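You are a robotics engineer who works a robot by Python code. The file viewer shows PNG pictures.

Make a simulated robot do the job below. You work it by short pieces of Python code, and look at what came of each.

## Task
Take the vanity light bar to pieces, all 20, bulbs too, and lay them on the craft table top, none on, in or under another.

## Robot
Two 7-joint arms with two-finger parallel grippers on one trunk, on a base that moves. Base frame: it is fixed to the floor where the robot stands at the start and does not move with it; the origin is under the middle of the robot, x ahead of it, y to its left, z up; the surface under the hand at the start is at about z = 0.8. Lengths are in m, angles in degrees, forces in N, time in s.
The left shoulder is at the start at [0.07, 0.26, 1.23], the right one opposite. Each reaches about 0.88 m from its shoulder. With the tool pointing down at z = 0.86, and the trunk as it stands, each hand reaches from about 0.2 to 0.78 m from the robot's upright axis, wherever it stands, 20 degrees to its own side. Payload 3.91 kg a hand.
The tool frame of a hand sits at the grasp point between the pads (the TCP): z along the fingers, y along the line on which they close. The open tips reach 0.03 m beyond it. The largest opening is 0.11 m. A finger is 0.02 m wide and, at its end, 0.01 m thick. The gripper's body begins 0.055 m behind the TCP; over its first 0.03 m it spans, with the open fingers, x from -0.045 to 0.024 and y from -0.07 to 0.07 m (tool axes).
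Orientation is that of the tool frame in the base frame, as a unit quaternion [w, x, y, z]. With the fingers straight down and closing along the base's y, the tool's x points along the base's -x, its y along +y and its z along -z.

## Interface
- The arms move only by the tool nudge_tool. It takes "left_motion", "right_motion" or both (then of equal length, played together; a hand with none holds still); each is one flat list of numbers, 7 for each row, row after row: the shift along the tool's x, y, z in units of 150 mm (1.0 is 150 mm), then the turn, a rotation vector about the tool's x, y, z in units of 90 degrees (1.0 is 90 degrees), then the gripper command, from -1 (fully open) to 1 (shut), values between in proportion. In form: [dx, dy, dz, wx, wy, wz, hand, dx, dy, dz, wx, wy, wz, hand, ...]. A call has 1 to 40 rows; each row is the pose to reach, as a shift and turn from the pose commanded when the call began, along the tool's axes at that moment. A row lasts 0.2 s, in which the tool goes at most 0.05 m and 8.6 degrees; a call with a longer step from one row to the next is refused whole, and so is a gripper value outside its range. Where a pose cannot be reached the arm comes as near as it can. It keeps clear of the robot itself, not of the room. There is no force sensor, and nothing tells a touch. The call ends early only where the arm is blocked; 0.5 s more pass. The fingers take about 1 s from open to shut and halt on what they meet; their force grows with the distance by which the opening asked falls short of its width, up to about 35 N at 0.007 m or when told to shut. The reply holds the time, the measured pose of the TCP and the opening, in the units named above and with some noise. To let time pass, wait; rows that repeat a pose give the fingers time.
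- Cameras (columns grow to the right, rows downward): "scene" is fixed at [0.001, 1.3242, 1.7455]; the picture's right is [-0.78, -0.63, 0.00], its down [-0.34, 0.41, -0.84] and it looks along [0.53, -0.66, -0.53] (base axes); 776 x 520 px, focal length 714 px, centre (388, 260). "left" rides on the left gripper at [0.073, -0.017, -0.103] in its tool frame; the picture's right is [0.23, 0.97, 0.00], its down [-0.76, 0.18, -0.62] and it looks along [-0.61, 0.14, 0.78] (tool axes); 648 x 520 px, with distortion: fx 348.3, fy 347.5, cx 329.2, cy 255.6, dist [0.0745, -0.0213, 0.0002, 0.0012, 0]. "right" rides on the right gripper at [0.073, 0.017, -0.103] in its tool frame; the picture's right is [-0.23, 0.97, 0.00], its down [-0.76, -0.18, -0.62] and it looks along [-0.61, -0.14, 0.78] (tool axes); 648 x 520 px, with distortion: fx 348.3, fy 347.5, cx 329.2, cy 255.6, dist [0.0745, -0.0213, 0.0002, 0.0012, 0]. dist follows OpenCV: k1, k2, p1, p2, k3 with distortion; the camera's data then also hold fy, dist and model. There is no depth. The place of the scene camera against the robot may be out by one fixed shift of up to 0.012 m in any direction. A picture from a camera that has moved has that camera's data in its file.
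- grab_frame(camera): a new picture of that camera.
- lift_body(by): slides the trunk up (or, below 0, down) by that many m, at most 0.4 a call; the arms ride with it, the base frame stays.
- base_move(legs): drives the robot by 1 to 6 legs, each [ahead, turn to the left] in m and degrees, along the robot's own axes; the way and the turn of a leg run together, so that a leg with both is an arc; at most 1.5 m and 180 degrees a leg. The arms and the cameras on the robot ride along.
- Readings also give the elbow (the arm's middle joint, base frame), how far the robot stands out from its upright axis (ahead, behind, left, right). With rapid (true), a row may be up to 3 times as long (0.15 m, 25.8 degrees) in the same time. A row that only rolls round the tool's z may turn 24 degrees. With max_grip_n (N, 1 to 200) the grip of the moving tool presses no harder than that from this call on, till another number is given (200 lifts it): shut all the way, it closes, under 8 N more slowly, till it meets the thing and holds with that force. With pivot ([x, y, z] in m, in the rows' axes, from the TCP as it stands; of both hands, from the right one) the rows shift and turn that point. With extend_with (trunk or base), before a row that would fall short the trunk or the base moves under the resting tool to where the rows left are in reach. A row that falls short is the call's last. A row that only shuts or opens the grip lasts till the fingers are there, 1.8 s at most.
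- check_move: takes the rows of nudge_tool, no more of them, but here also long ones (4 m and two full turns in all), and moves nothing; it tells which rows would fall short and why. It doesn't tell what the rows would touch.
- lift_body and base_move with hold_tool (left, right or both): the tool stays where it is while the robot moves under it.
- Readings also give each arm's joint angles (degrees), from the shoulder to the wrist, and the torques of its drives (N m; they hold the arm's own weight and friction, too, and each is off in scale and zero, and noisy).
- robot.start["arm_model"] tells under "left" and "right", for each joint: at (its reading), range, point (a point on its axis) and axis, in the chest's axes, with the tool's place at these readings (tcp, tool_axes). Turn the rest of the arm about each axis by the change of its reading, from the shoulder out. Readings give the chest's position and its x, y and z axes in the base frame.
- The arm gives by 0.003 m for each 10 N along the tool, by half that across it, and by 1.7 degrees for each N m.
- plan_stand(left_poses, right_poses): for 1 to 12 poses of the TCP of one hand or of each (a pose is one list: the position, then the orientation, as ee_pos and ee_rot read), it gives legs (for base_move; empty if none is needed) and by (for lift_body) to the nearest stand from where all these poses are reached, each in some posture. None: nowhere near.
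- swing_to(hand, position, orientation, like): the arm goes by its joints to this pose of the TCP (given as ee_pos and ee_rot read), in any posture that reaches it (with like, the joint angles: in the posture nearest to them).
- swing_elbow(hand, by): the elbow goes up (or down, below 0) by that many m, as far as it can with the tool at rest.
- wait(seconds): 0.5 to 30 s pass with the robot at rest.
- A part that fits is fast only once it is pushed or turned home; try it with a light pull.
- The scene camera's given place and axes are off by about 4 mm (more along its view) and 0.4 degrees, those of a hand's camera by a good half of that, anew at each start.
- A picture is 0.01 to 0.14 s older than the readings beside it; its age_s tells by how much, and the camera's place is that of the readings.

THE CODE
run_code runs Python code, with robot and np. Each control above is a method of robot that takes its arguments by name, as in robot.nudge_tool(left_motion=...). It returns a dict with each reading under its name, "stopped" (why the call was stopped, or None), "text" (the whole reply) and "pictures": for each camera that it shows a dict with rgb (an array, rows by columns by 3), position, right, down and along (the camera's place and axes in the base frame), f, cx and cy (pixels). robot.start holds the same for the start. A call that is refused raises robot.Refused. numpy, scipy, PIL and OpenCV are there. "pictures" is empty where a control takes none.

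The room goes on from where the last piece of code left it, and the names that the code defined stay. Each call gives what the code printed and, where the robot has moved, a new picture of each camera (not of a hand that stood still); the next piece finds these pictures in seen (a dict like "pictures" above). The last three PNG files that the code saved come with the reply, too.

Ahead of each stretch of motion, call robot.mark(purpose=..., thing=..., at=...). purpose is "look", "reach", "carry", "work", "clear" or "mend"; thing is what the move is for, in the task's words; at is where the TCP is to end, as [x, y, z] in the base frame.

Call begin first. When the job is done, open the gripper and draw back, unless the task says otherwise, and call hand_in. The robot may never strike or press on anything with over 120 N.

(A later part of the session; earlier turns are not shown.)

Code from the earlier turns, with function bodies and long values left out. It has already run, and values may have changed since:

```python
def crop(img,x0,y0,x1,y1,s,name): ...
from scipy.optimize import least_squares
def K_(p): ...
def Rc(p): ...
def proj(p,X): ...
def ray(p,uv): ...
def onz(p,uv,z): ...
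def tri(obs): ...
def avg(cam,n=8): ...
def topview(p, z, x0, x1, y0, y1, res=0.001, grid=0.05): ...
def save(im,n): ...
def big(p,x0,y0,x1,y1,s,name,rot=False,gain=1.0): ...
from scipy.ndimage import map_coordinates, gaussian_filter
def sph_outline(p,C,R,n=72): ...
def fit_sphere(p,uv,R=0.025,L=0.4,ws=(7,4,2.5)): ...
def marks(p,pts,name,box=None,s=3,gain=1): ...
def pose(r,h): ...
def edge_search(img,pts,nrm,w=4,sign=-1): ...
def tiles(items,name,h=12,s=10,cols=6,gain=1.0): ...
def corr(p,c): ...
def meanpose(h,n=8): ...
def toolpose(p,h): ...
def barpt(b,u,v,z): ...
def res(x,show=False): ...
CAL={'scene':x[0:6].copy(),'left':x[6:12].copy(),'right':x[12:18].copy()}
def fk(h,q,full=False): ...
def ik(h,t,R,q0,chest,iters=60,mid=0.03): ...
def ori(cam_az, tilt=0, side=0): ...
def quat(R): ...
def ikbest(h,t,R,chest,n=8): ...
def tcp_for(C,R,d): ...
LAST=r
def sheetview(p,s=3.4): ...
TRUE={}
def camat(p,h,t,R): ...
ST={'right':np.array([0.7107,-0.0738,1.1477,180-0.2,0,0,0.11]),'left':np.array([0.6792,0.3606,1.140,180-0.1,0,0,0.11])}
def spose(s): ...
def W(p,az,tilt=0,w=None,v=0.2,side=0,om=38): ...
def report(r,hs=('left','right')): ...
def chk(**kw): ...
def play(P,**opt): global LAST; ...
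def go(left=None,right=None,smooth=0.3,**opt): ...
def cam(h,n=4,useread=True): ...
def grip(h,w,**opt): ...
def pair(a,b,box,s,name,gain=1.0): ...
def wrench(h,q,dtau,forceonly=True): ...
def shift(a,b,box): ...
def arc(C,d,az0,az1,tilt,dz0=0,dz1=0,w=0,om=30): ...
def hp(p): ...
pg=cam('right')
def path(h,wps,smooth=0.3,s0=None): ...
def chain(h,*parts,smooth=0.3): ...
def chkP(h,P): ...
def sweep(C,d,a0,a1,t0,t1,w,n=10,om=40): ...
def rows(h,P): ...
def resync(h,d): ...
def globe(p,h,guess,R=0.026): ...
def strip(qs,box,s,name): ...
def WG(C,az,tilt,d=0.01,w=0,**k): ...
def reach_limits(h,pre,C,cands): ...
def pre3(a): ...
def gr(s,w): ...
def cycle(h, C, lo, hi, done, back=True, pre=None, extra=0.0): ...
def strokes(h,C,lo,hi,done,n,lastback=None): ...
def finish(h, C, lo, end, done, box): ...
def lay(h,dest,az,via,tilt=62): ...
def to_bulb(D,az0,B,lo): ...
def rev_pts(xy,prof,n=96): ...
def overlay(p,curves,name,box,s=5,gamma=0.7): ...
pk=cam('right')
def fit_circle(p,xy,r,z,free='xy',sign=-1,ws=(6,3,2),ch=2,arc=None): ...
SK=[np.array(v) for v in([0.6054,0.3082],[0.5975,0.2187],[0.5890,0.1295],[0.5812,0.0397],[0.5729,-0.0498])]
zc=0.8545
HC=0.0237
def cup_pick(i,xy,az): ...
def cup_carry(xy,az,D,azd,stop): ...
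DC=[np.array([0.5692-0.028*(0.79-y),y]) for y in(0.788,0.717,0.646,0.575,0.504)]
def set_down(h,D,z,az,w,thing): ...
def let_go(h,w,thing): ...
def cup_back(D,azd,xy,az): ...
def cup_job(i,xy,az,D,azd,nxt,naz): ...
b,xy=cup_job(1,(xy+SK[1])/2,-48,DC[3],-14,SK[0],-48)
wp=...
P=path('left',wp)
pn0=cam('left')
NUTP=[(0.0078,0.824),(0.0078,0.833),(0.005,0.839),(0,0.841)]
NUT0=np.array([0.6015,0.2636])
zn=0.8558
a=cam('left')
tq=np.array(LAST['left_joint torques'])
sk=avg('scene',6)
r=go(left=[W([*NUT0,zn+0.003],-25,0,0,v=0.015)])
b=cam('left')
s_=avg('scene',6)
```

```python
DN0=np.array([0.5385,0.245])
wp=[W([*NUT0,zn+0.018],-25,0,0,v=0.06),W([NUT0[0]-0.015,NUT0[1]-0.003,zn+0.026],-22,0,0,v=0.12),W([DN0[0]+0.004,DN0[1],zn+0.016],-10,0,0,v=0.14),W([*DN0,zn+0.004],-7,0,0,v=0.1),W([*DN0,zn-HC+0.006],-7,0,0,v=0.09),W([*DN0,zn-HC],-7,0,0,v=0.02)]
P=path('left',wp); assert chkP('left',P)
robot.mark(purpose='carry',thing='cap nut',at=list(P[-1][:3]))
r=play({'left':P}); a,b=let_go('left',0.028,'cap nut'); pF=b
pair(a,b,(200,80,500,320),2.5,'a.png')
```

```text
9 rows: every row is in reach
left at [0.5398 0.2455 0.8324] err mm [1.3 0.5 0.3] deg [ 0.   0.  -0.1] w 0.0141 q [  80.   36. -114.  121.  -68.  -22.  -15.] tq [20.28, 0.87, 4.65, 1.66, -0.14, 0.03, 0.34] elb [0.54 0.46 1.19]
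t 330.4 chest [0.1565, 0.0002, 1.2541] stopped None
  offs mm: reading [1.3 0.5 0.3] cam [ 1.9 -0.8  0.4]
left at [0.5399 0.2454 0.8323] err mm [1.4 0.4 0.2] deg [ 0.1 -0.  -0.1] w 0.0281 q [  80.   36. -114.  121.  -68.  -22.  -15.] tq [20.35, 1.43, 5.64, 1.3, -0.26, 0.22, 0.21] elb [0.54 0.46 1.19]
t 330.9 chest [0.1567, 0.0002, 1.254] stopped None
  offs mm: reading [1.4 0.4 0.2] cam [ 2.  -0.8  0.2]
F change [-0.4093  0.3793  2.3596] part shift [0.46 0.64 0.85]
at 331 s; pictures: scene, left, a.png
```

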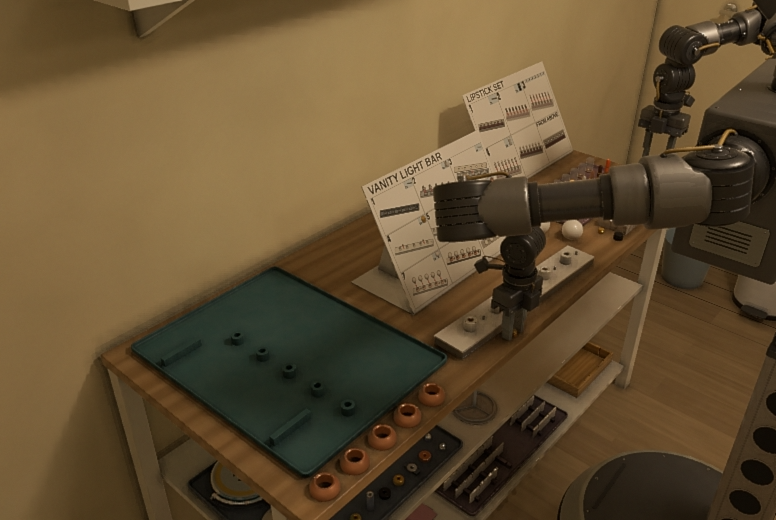

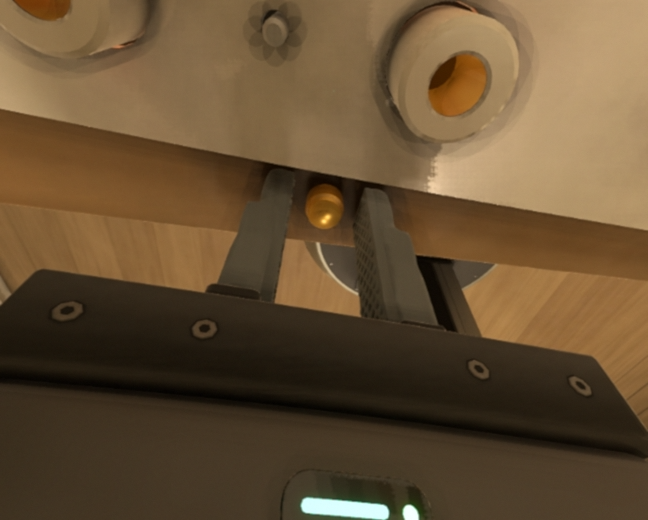

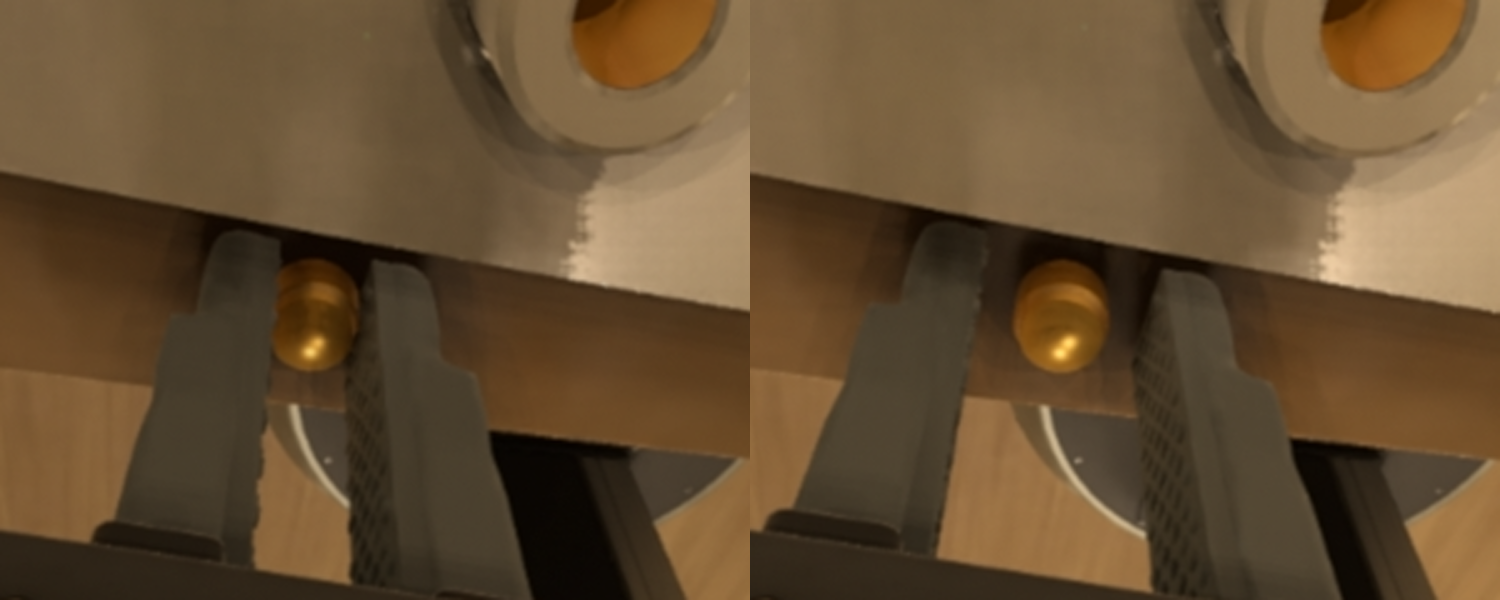

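```python
big(pk,236,85,296,160,12,'a.png',gain=1.3); big(pk,365,80,425,135,14,'b.png',gain=1.3)
big(pg,480,170,648,300,8,'c.png',gain=1.4)
```

```text
at 331 s; pictures: a.png, b.png, c.png
```

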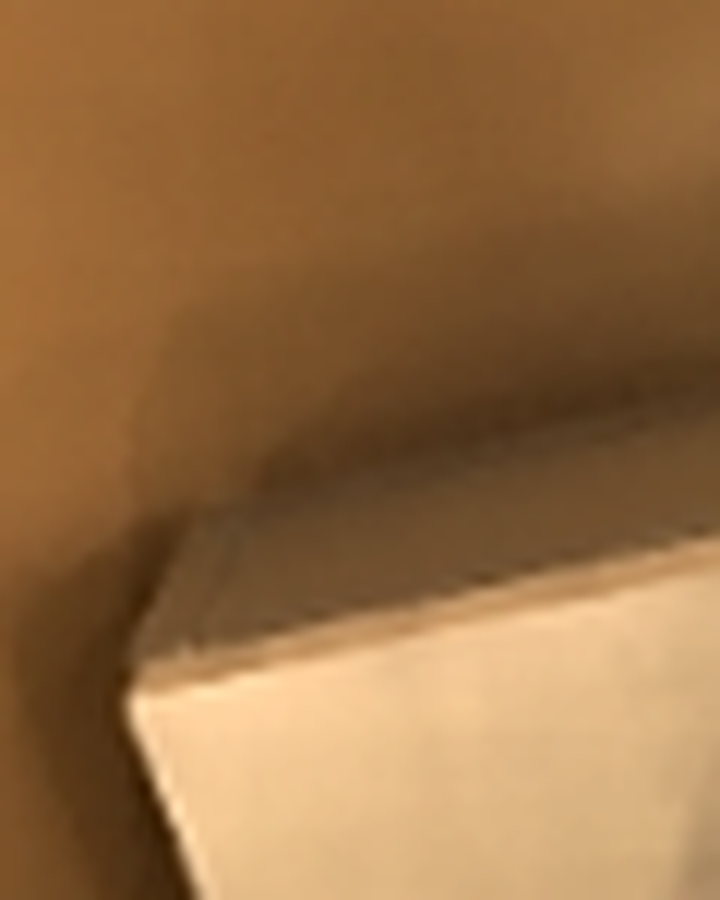

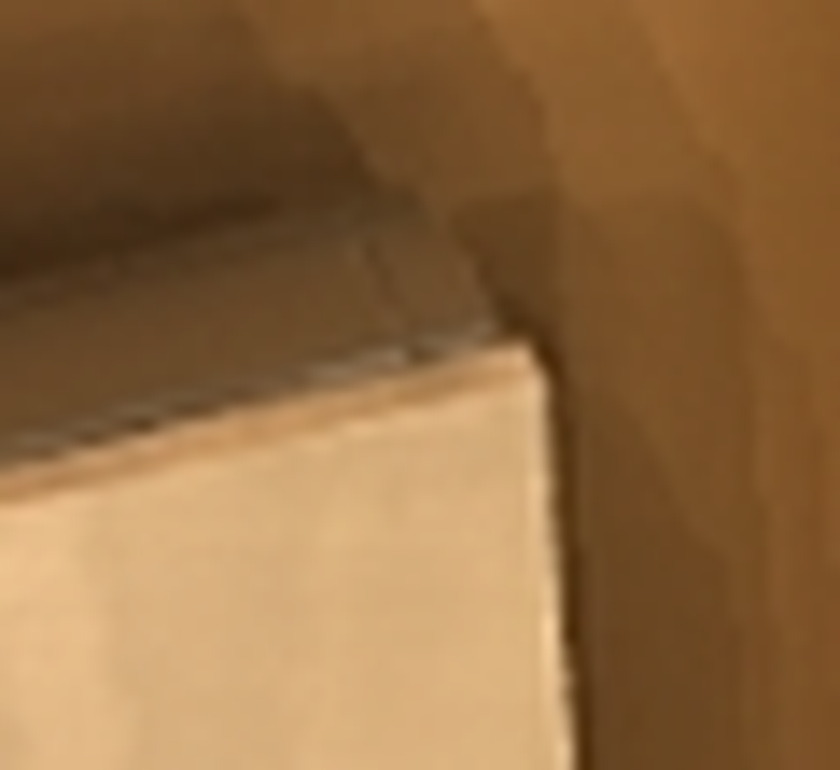

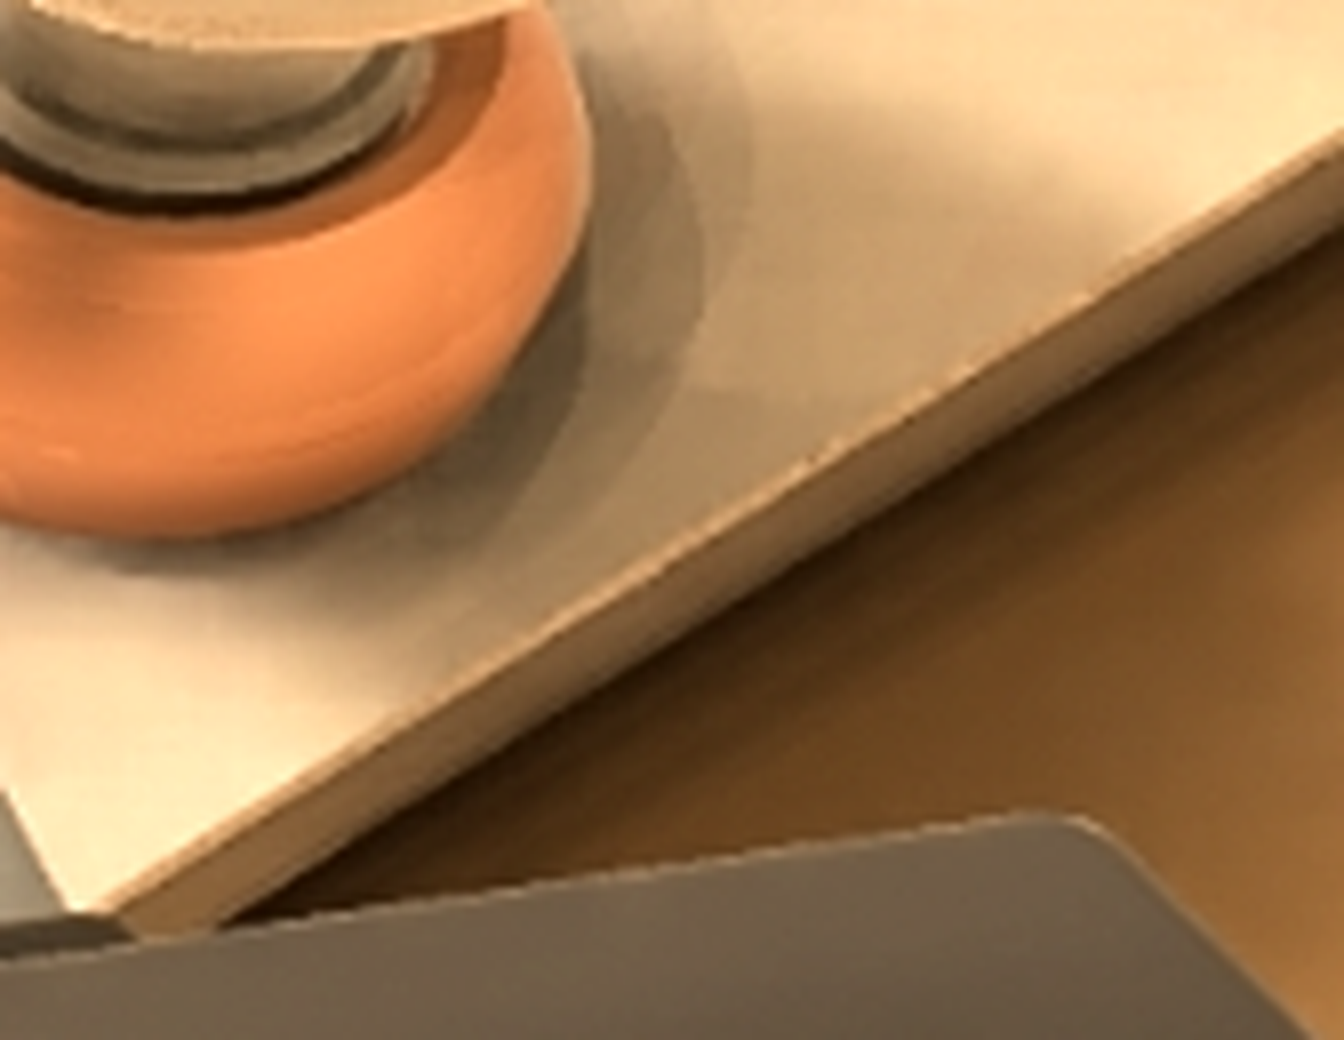

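```python
CC=np.array([0.589,0.1293])
wp=[W([*DN0,0.862],-7,0,0.028,v=0.09),W([0.548,0.225,0.893],-22,0,0.036,om=41),W([0.582,0.145,0.897],-75,0,0.056,om=41),W([*CC,0.885],-95.2,0,0.058,om=41)]
P=path('left',wp); assert chkP('left',P)
robot.mark(purpose='reach',thing='cover',at=[*CC,0.851])
r=play({'left':P}); pv=cam('left',8)
def fit_line(p,A,B,z,w=5,sign=0,n=40,ch=None):
    # edge on the plane z near the segment A-B; returns points
    img=gaussian_filter(p['rgb'][:,:,2].astype(float) if ch is None else ch(p['rgb'].astype(float)),0.6)
    X=np.c_[np.linspace(A[0],B[0],n),np.linspace(A[1],B[1],n),np.full(n,z)]; pts=proj(p,X)
    tg=np.gradient(pts,axis=0); nr=np.c_[tg[:,1],-tg[:,0]]; nr/=np.linalg.norm(nr,axis=1)[:,None]
    ins=(pts[:,0]>6)&(pts[:,0]<p['rgb'].shape[1]-6)&(pts[:,1]>6)&(pts[:,1]<p['rgb'].shape[0]-6)
    e,st=edge_search(img,pts[ins],nr[ins],w,sign); ok=st>0.4*np.percentile(st,70); Q=onz(p,e[ok],z)
    s=least_squares(lambda v:(Q[:,0]-v[0]-v[1]*(Q[:,1]-0.13))*1000,[Q[:,0].mean(),0],loss='cauchy',f_scale=0.2,x_scale=[0.001,0.01])
    return round(s.x[0],4),round(float(-np.degrees(np.arctan(s.x[1]))),2),int(ok.sum()),round(float(np.median(np.abs(s.fun))),2)
def barx(y,u): return 0.589+0.091*(y-0.1293)+u
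for u in(-0.0377,0.0377): print(fit_line(pv,(barx(0.05,u),0.05),(barx(0.14,u),0.14),0.8235))
for i in(2,3): print(fit_circle(pv,SK[i],0.0133,0.8465,'xyz'))
save(topview(pv,0.8235,0.5,0.78,0.0,0.26,0.00025,0.01),'a.png')
```

```text
14 rows: every row is in reach
left at [0.5898 0.1294 0.8864] err mm [0.8 0.1 1.4] deg [-0.2 -0.2 -0.1] w 0.058 q [  90.   18. -112.  113.  -69.   -9.  -92.] tq [23.7, 0.83, 6.95, 0.66, -0.29, 0.15, 0.46] elb [0.6  0.35 1.24]
t 334.3 chest [0.1558, 0.001, 1.2522] stopped None
  offs mm: reading [0.8 0.1 1.4] cam [-0.8 -0.4  0.2]
(np.float64(0.551), -5.26, 35, 0.02)
(np.float64(0.6265), -5.24, 27, 0.03)
(array([0.5888, 0.1289, 0.8465, 0.0133]), np.int64(65), 0.06)
Traceback (most recent call last):
  File "code56", line 15, in fit_circle
    s=least_squares(f,[par[k] for k in free],loss='cauchy',f_scale=0.2,x_scale=0.001); par.update(zip(free,s.x))
  File "code56", line 14, in f
    d=dict(par); d.update(zip(free,v)); Q=onz(p,e[ok],d['z']); return (np.hypot(Q[:,0]-d['x'],Q[:,1]-d['y'])-d['r'])*1000
                                          ~~~^^^^^^^^^^^^^^^^
  File "code2", line 21, in onz
    r=ray(p,uv); o=np.array(p['position']); t=(z-o[2])/r[:,2]; return o+r*t[:,None]
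  File "code2", line 18, in ray
    n=cv2.undistortPointsIter(uv.reshape(-1,1,2),K_(p),None if d is None else np.array(d),None,None,(3,50,1e-9)).reshape(-1,2)
      ~~~~~~~~~~~~~~~~~~~~~~~^^^^^^^^^^^^^^^^^^^^^^^^^^^^^^^^^^^^^^^^^^^^^^^^^^^^^^^^^^^^^^^^^^^^^^^^^^^^^^^^^^^
cv2.error: OpenCV(4.12.0) /io/opencv/modules/calib3d/src/undistort.dispatch.cpp:347: error: (-215:Assertion failed) CV_IS_MAT(_src) && CV_IS_MAT(_dst) && (_src->rows == 1 || _src->cols == 1) && (_dst->rows == 1 || _dst->cols == 1) && _src->cols + _src->rows - 1 == _dst->rows + _dst->cols - 1 && (CV_MAT_TYPE(_src->type) == CV_32FC2 || CV_MAT_TYPE(_src->type) == CV_64FC2) && (CV_MAT_TYPE(_dst->type) == CV_32FC2 || CV_MAT_TYPE(_dst->type) == CV_64FC2) in function 'cvUndistortPointsInternal'
at 334 s; pictures: scene, left
```

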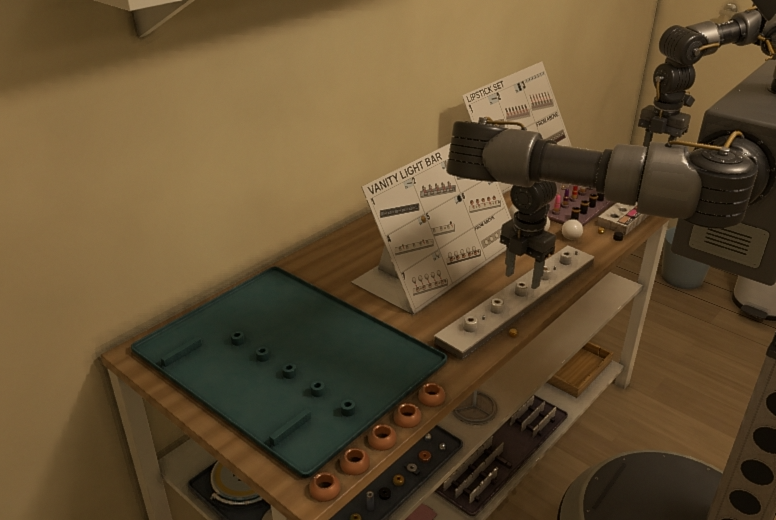

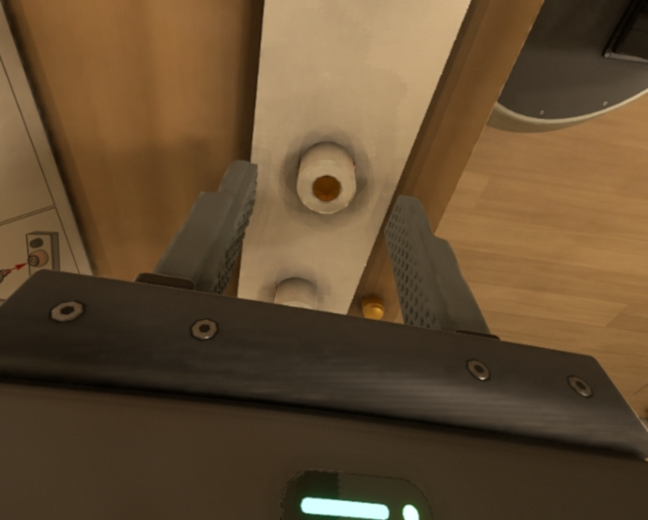

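```python
print('sheet edge',fit_line(pv,(0.7315,0.07),(0.7385,0.24),0.8035,w=7),'table edge',fit_line(pv,(0.509,0.06),(0.511,0.11),0.80,w=7,ch=lambda a:a.mean(2)))
WC=0.0755
def hcover(p,zg=0.8235,y0=0.06,y1=0.115,cx=barx):
    # height of the TCP over the cover's top, from the cover's apparent width
    t=p['position']-(TRUE['left'][1].T@Rc(p)).T@TRUE['left'][0]
    for k in range(2):
        a=fit_line(p,(cx(y0,-0.0377),y0),(cx(y1,-0.0377),y1),zg); b=fit_line(p,(cx(y0,0.0377),y0),(cx(y1,0.0377),y1),zg)
        ym=(y0+y1)/2-0.13; xa=a[0]-np.tan(np.radians(a[1]))*ym; xb=b[0]-np.tan(np.radians(b[1]))*ym
        w=xb-xa; zg=p['position'][2]-(p['position'][2]-zg)*WC/w
    return round(t[2]-zg,5),round(zg,4),round((a[0]+b[0])/2-t[0],4),a[1],b[1],a[3],b[3]
def fit_line(p,A,B,z,w=5,sign=0,n=40,ch=None):
    img=gaussian_filter(p['rgb'][:,:,2].astype(float) if ch is None else ch(p['rgb'].astype(float)),0.6)
    X=np.c_[np.linspace(A[0],B[0],n),np.linspace(A[1],B[1],n),np.full(n,z)]; pts=proj(p,X)
    tg=np.gradient(pts,axis=0); nr=np.c_[tg[:,1],-tg[:,0]]; nr/=np.linalg.norm(nr,axis=1)[:,None]
    ins=(pts[:,0]>6)&(pts[:,0]<p['rgb'].shape[1]-6)&(pts[:,1]>6)&(pts[:,1]<p['rgb'].shape[0]-6)
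    e,st=edge_search(img,pts[ins],nr[ins],w,sign); ok=st>0.4*np.percentile(st,70); Q=onz(p,e[ok],z)
    s=least_squares(lambda v:(Q[:,0]-v[0]-v[1]*(Q[:,1]-0.13))*1000,[Q[:,0].mean(),0],loss='cauchy',f_scale=0.2,x_scale=[0.001,0.01])
    return float(s.x[0]),round(float(-np.degrees(np.arctan(s.x[1]))),3),int(ok.sum()),round(float(np.median(np.abs(s.fun))),2)
print(hcover(pv))
CC=np.array([0.5887,0.1292]); AZC=-95.15
r=go(left=[W([*CC,0.858],AZC,0,0.058,v=0.07)]); p=cam('left'); print(hcover(p)); tq=np.array(r['left_joint torques'])
r=go(left=[W([*CC,0.8505],AZC,0,0.058,v=0.012)]); pt=cam('left'); print(hcover(pt),wrench('left',r['left_joint angles'],np.array(r['left_joint torques'])-tq)[0])
big(pt,200,60,470,300,4,'a.png')
```

```text
sheet edge (np.float64(0.7331), -2.22, 34, 0.02) table edge (np.float64(0.5093), -2.32, 38, 0.04)
(np.float64(0.06206), np.float64(0.8235), np.float64(-0.0002), -5.263, -5.223, 0.02, 0.02)
left at [0.5882 0.1308 0.8588] err mm [-0.5  1.6  0.8] deg [-0.2 -0.2 -0. ] w 0.058 q [  87.   17. -114.  110.  -68.  -11.  -94.] tq [23.7, -0.3, 6.41, -0.51, -0.27, 0.07, 0.12] elb [0.59 0.35 1.22]
t 335.4 chest [0.1558, 0.0009, 1.2522] stopped None
  offs mm: reading [-0.5  1.6  0.8] cam [-0.   0.1  0.7]
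(np.float64(0.03483), np.float64(0.8237), np.float64(-0.0009), -5.265, -5.254, 0.03, 0.02)
left at [0.5888 0.1302 0.8531] err mm [0.1 1.  2.6] deg [ 0. -0. -0.] w 0.0583 q [  86.   17. -114.  109.  -67.  -12.  -95.] tq [20.04, 1.64, 3.97, 0.11, -0.13, 0.54, 0.46] elb [0.59 0.35 1.22]
t 336.8 chest [0.1543, -0.0003, 1.2518] stopped None
  offs mm: reading [0.1 1.  2.6] cam [-1.2  1.1  4. ]
(np.float64(0.03052), np.float64(0.8222), np.float64(-0.0003), -5.232, -5.261, 0.02, 0.02) [-2.3182  0.2547 -8.2267]
at 337 s; pictures: scene, left, a.png
```

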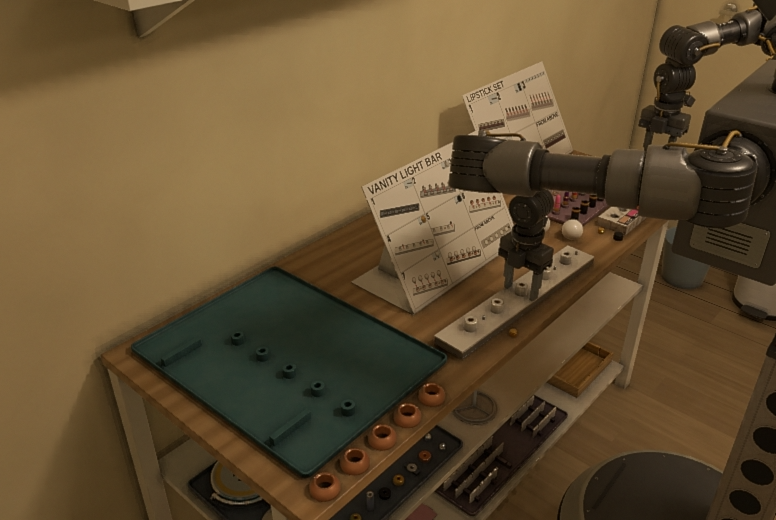

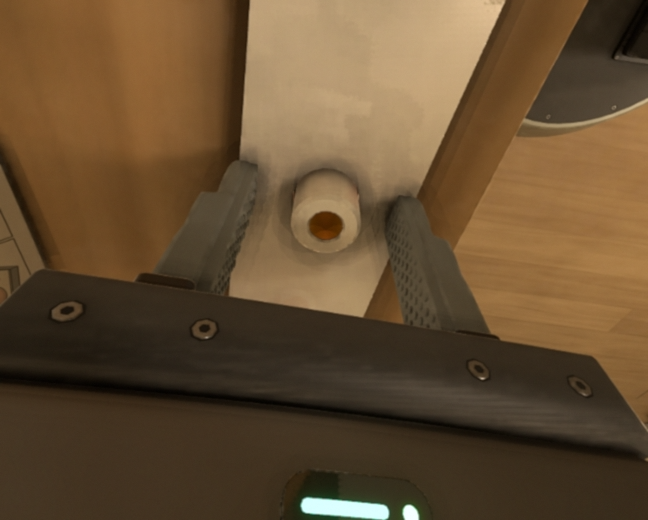

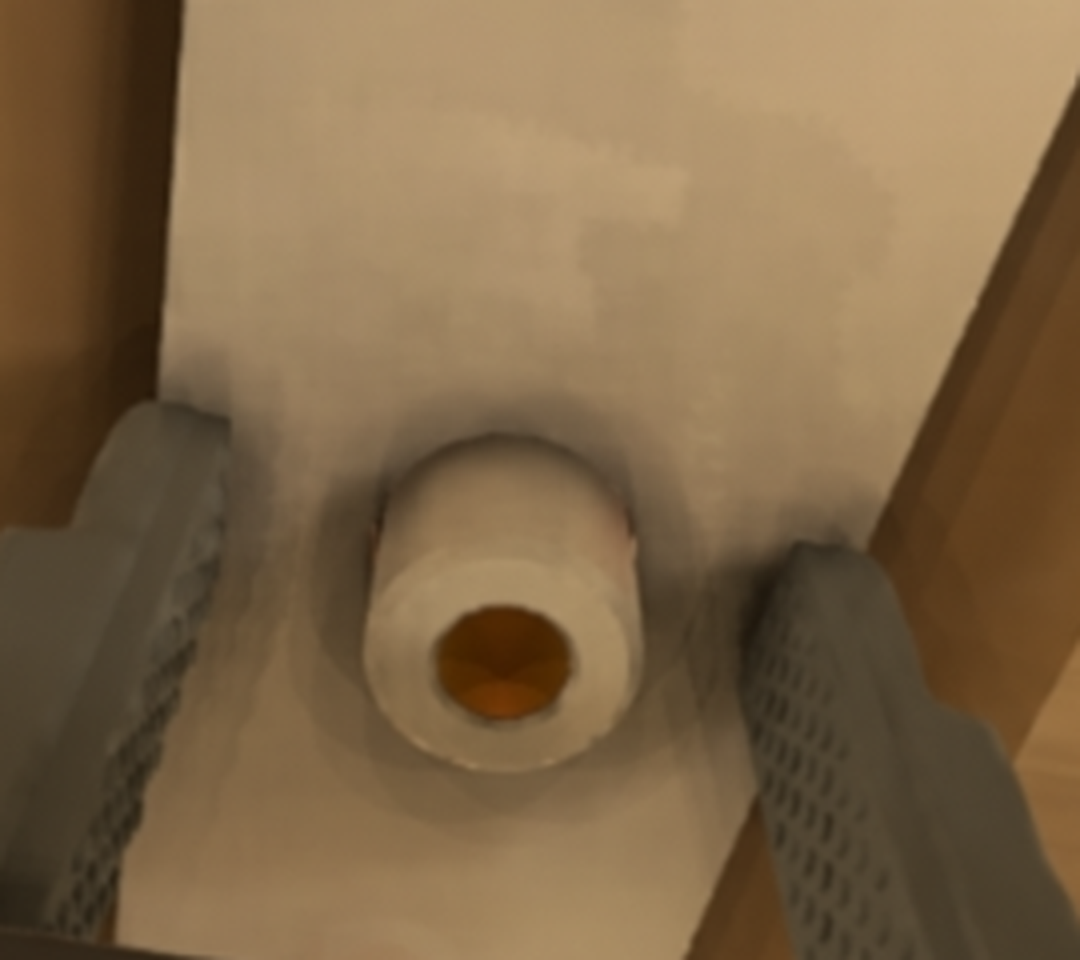

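```python
r=go(left=[W([*CC,0.8548],AZC,0,0.058,v=0.02)])
r=grip('left',0.083)
r=go(left=[W([*CC,0.8515],AZC,0,0.083,v=0.012)]); p=cam('left'); h=hcover(p); print(h)
big(p,170,60,500,300,4,'a.png')
```

```text
left at [0.5873 0.1291 0.8562] err mm [-1.4 -0.1  1.4] deg [ 0. -0. -0.] w 0.058 q [  86.   17. -114.  109.  -67.  -12.  -94.] tq [24.04, 0.41, 6.61, 1.15, -0.32, 0.29, 0.3] elb [0.59 0.34 1.21]
t 337.9 chest [0.1553, 0.0006, 1.2534] stopped None
left at [0.5891 0.1294 0.8549] err mm [0.4 0.2 0.1] deg [ 0. -0. -0.] w 0.0831 q [  86.   17. -114.  109.  -67.  -12.  -95.] tq [22.85, 0.94, 6.32, 0.08, -0.19, 0.05, 0.34] elb [0.59 0.34 1.21]
t 338.4 chest [0.1554, 0.0007, 1.2535] stopped None
left at [0.5884 0.1296 0.8517] err mm [-0.3  0.4  0.2] deg [ 0. -0. -0.] w 0.0831 q [  86.   17. -115.  109.  -66.  -12.  -95.] tq [23.8, 0.98, 6.12, -0.28, -0.16, 0.15, 0.34] elb [0.59 0.34 1.22]
t 339.5 chest [0.1554, -0.0009, 1.254] stopped None
  offs mm: reading [-0.3  0.4  0.2] cam [-1.1  0.1  0.6]
(np.float64(0.02832), np.float64(0.8234), np.float64(0.0008), -5.262, -5.278, 0.02, 0.02)
at 340 s; pictures: scene, left, a.png
```

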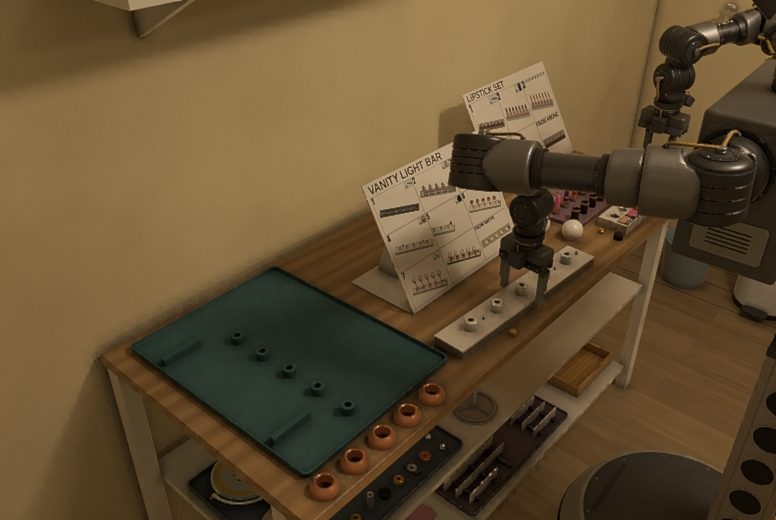

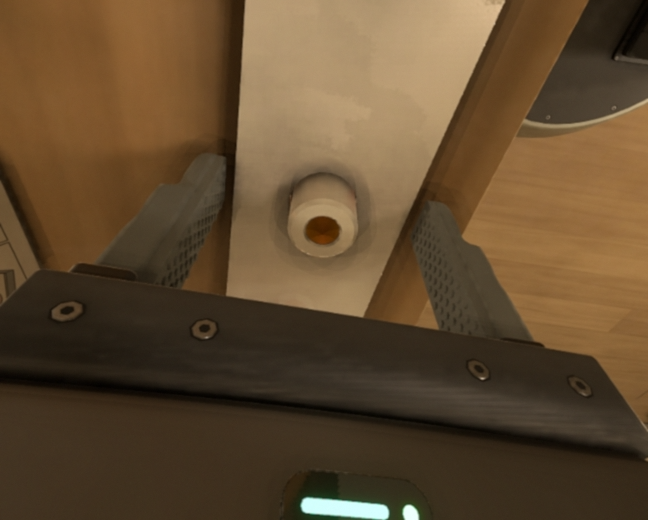

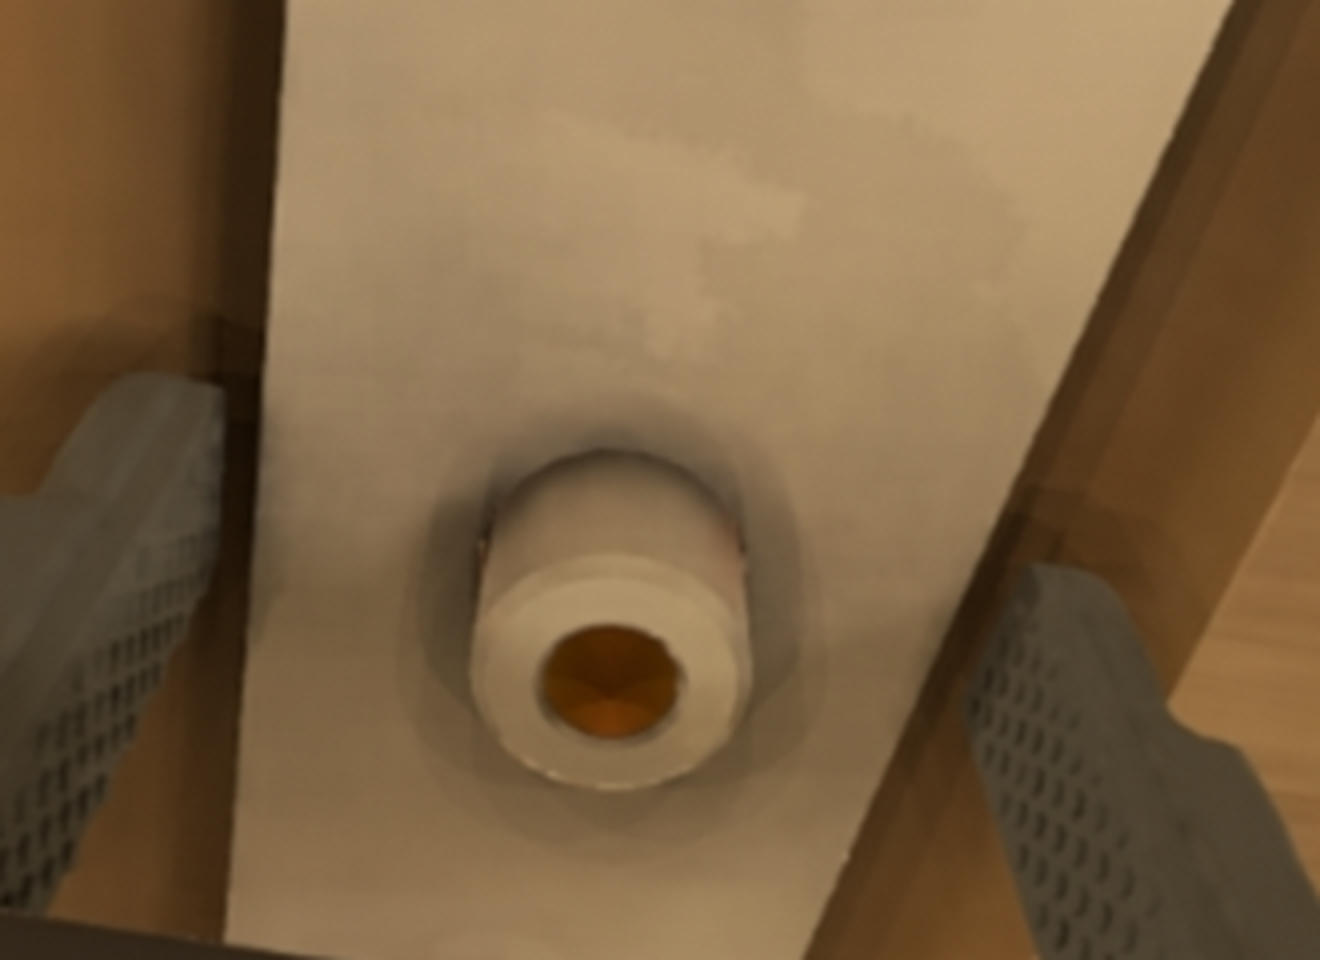

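```python
CC=np.array([0.5892,0.1292])
s=ST['left'].copy(); s[:2]=CC; s[6]=0
r=play({'left':s[None]},max_grip_n=20); r=grip('left',0) if r['left_grip_width']>0.078 else r
a=cam('left'); print(hcover(a)); tq=np.array(LAST['left_joint torques']); sk=avg('scene',8)
robot.mark(purpose='carry',thing='cover',at=[0.68,0.127,0.831])
r=go(left=[W([*CC,0.8565],AZC,0,0,v=0.012)]); b=cam('left'); s_=avg('scene',8)
print(hcover(b,0.828),wrench('left',r['left_joint angles'],np.array(r['left_joint torques'])-tq)[0])
print('cornerL',shift(sk,s_,(430,326,450,338)),'cornerR',shift(sk,s_,(580,246,598,260)))
pair(sk,s_,(425,235,605,365),4,'a.png',1.6); pair(a,b,(170,60,500,300),2.3,'b.png')
```

```text
left at [0.5905 0.1296 0.8518] err mm [1.3 0.4 0.3] deg [ 0. -0.  0.] w 0.0746 q [  86.   17. -115.  109.  -66.  -12.  -95.] tq [23.56, 0.68, 5.98, 1.25, -0.01, 0.07, 0.32] elb [0.59 0.34 1.22]
t 340.5 chest [0.1554, -0.0009, 1.254] stopped None
  offs mm: reading [1.3 0.4 0.3] cam [-0.7 -0.2 -0.1]
(np.float64(0.02798), np.float64(0.8236), np.float64(-0.0), -5.227, -5.206, 0.03, 0.02)
left at [0.5899 0.13   0.8567] err mm [0.7 0.8 0.2] deg [0.  0.2 0. ] w 0.0746 q [  87.   17. -114.  109.  -67.  -11.  -94.] tq [25.2, 0.64, 6.63, 0.53, -0.34, -0.1, 0.23] elb [0.59 0.34 1.22]
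t 341.6 chest [0.1555, -0.0008, 1.254] stopped None
  offs mm: reading [0.7 0.8 0.2] cam [ 0.7  0.3 -0.7]
(np.float64(0.02795), np.float64(0.8284), np.float64(-0.0002), -5.204, -5.195, 0.02, 0.02) [1.1688 1.0396 3.3263]
cornerL [ 0.02 -2.01  0.99] cornerR [-0.07 -1.87  0.98]
at 342 s; pictures: scene, left, a.png, b.png
```

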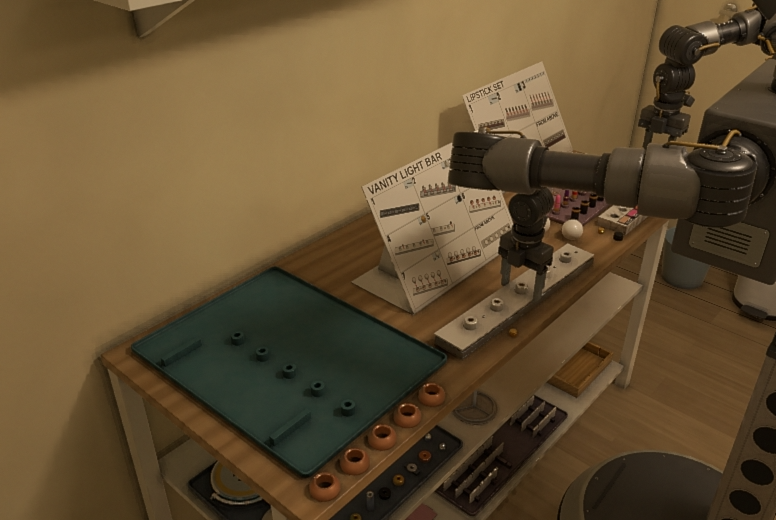

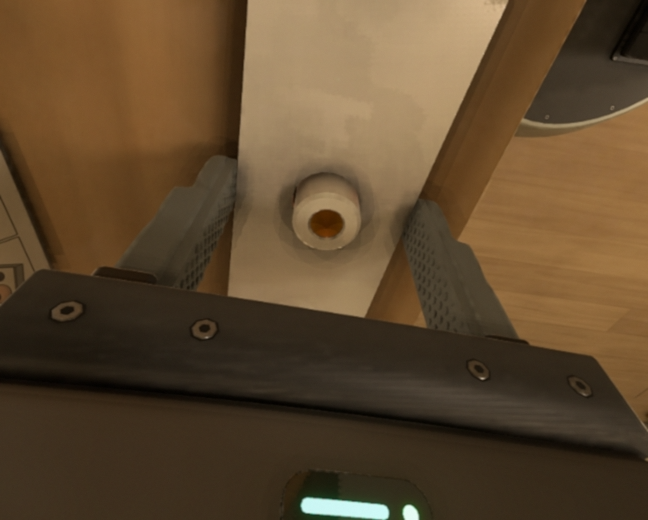

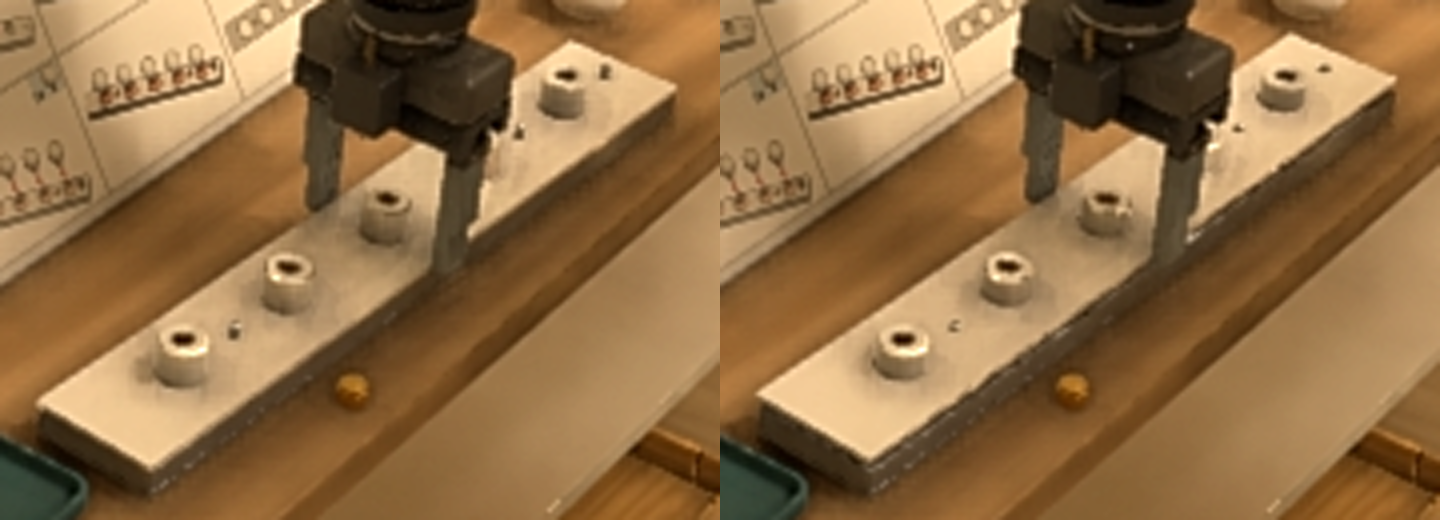

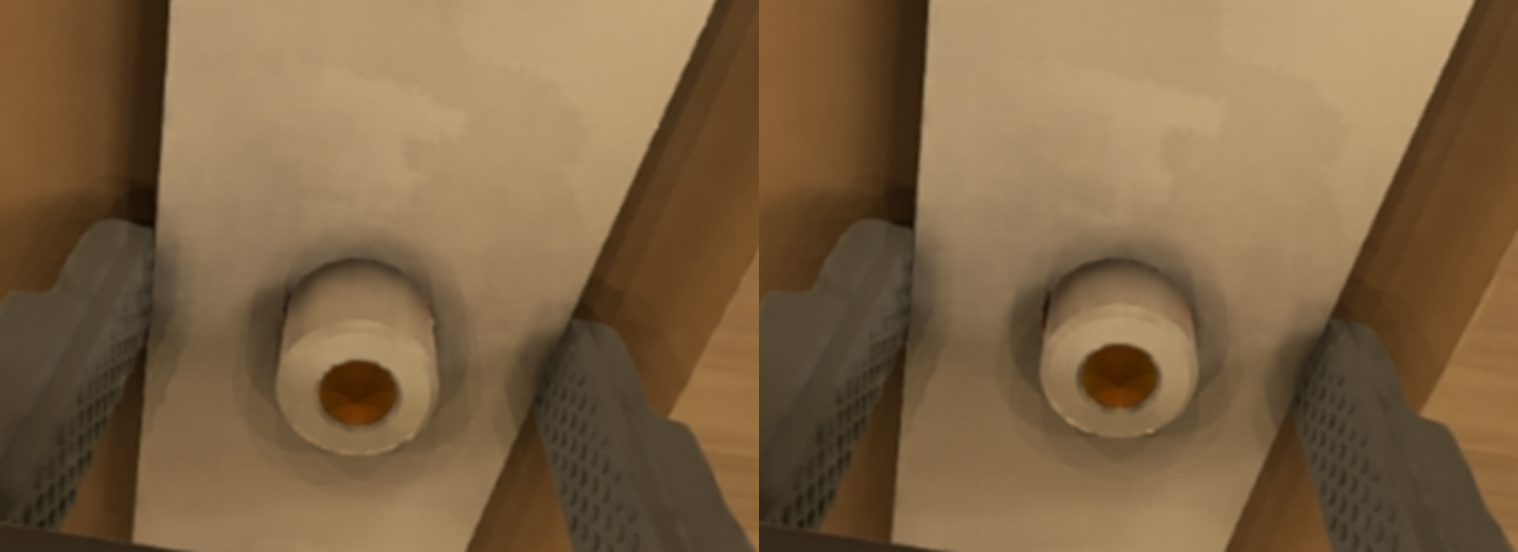

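```python
r=go(left=[W([*CC,0.880],AZC,0,0,v=0.025),W([*CC,0.892],AZC,0,0,v=0.04)]); b=cam('left'); s_=avg('scene',8)
print(hcover(b,0.864),wrench('left',r['left_joint angles'],np.array(r['left_joint torques'])-tq)[0])
scc=corr(s_,CAL['scene'])
cs=[barpt([CC[0],CC[1],np.radians(-5.22)],u,v,0.8638) for u in(-.0377,.0377) for v in(-.25,.25)]
marks(scc,cs,'a.png',(425,220,615,370),7,1.6)
```

```text
left at [0.5885 0.1287 0.8903] err mm [-0.7 -0.5 -1.7] deg [ 0. -0.  0.] w 0.0746 q [  90.   18. -112.  113.  -69.   -8.  -91.] tq [24.29, 0.75, 7.49, -0.31, -0.22, 0.22, 0.35] elb [0.6  0.34 1.24]
t 343.5 chest [0.1555, -0.001, 1.254] stopped None
  offs mm: reading [-0.7 -0.5 -1.7] cam [-1.3 -0.3 -1.3]
(np.float64(0.02807), np.float64(0.8629), np.float64(-0.0), -5.207, -5.176, 0.02, 0.02) [0.4188 0.5308 3.8342]
at 344 s; pictures: scene, left, a.png
```

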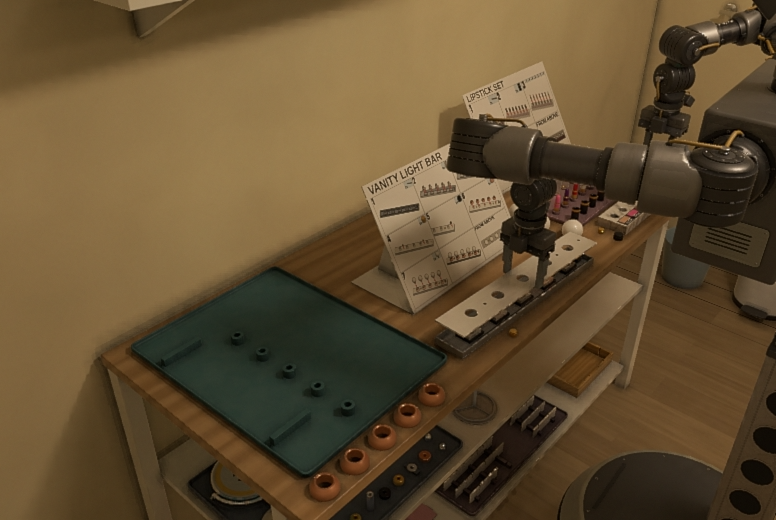

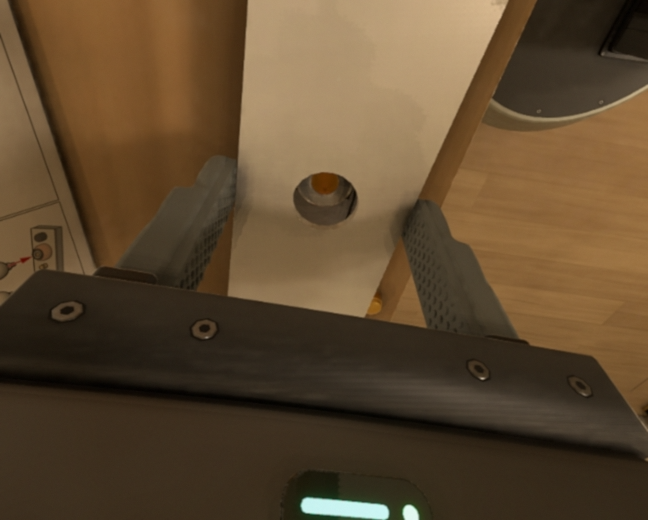

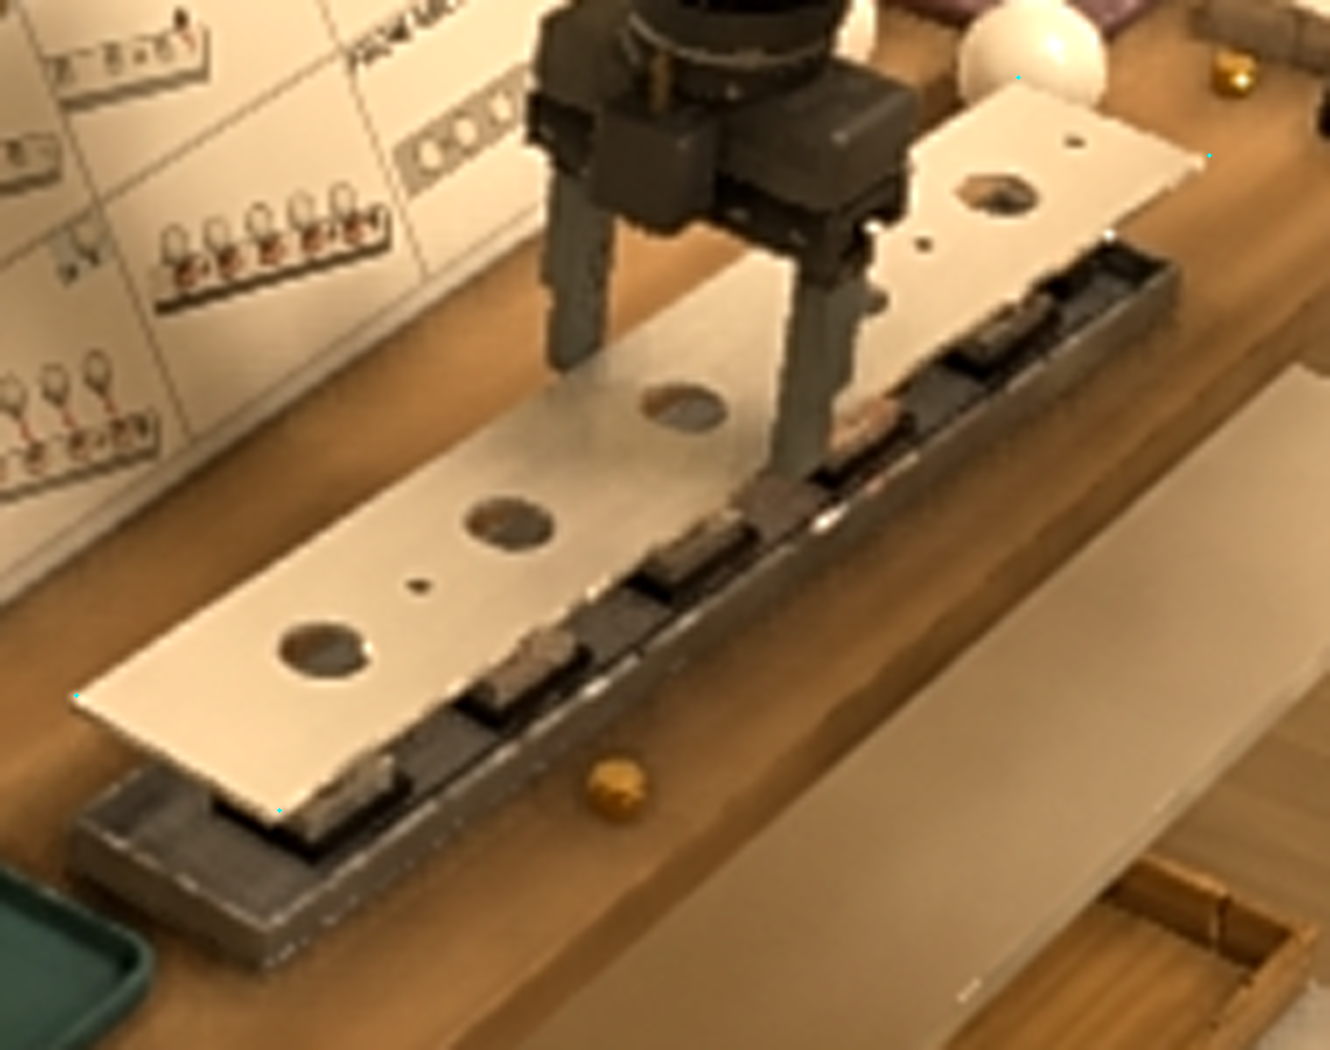

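```python
DV=np.array([0.680,0.127]); AZV=-93.65
wp=[W([0.60,0.129,0.894],AZC,0,0,v=0.08),W([0.668,0.1273,0.893],AZV,0,0,v=0.09),W([*DV,0.882],AZV,0,0,v=0.06),W([*DV,0.858],AZV,0,0,v=0.05)]
P=path('left',wp,0.4); assert chkP('left',P)
r=play({'left':P}); p=cam('left',8)
cvx=lambda y,u: DV[0]+0.0655*(y-DV[1])+u
print(hcover(p,0.830,cx=cvx))
print('sheet edge',fit_line(p,(0.7305,0.06),(0.7325,0.11),0.8035,w=7),'tcp',p['position']-(TRUE['left'][1].T@Rc(p)).T@TRUE['left'][0])
save(topview(p,0.8205,0.53,0.78,0.03,0.26,0.00025,0.01),'a.png')
s_=avg('scene',8); scc=corr(s_,CAL['scene'])
cs=[barpt([DV[0],DV[1],np.radians(-3.72)],u,v,0.830) for u in(-.038,.038) for v in(-.25,.25)]
marks(scc,cs,'b.png',(385,205,615,370),6,1.6)
```

```text
11 rows: every row is in reach
left at [0.6807 0.1279 0.8597] err mm [0.7 0.9 1.7] deg [ 0.2 -0.3 -0.1] w 0.0746 q [  88.   14. -114.   88.  -65.   -2. -109.] tq [26.88, 1.19, 7.18, -0.42, -0.15, 0.1, 0.3] elb [0.6  0.32 1.22]
t 346.0 chest [0.1556, -0.001, 1.254] stopped None
  offs mm: reading [0.7 0.9 1.7] cam [-0.4 -0.3  0.3]
(np.float64(0.02835), np.float64(0.8303), np.float64(0.0002), -3.694, -3.824, 0.02, 0.02)
sheet edge (0.7325688032886098, -2.431, 31, 0.03) tcp [0.6801 0.1272 0.8587]
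at 346 s; pictures: scene, left, a.png, b.png
```

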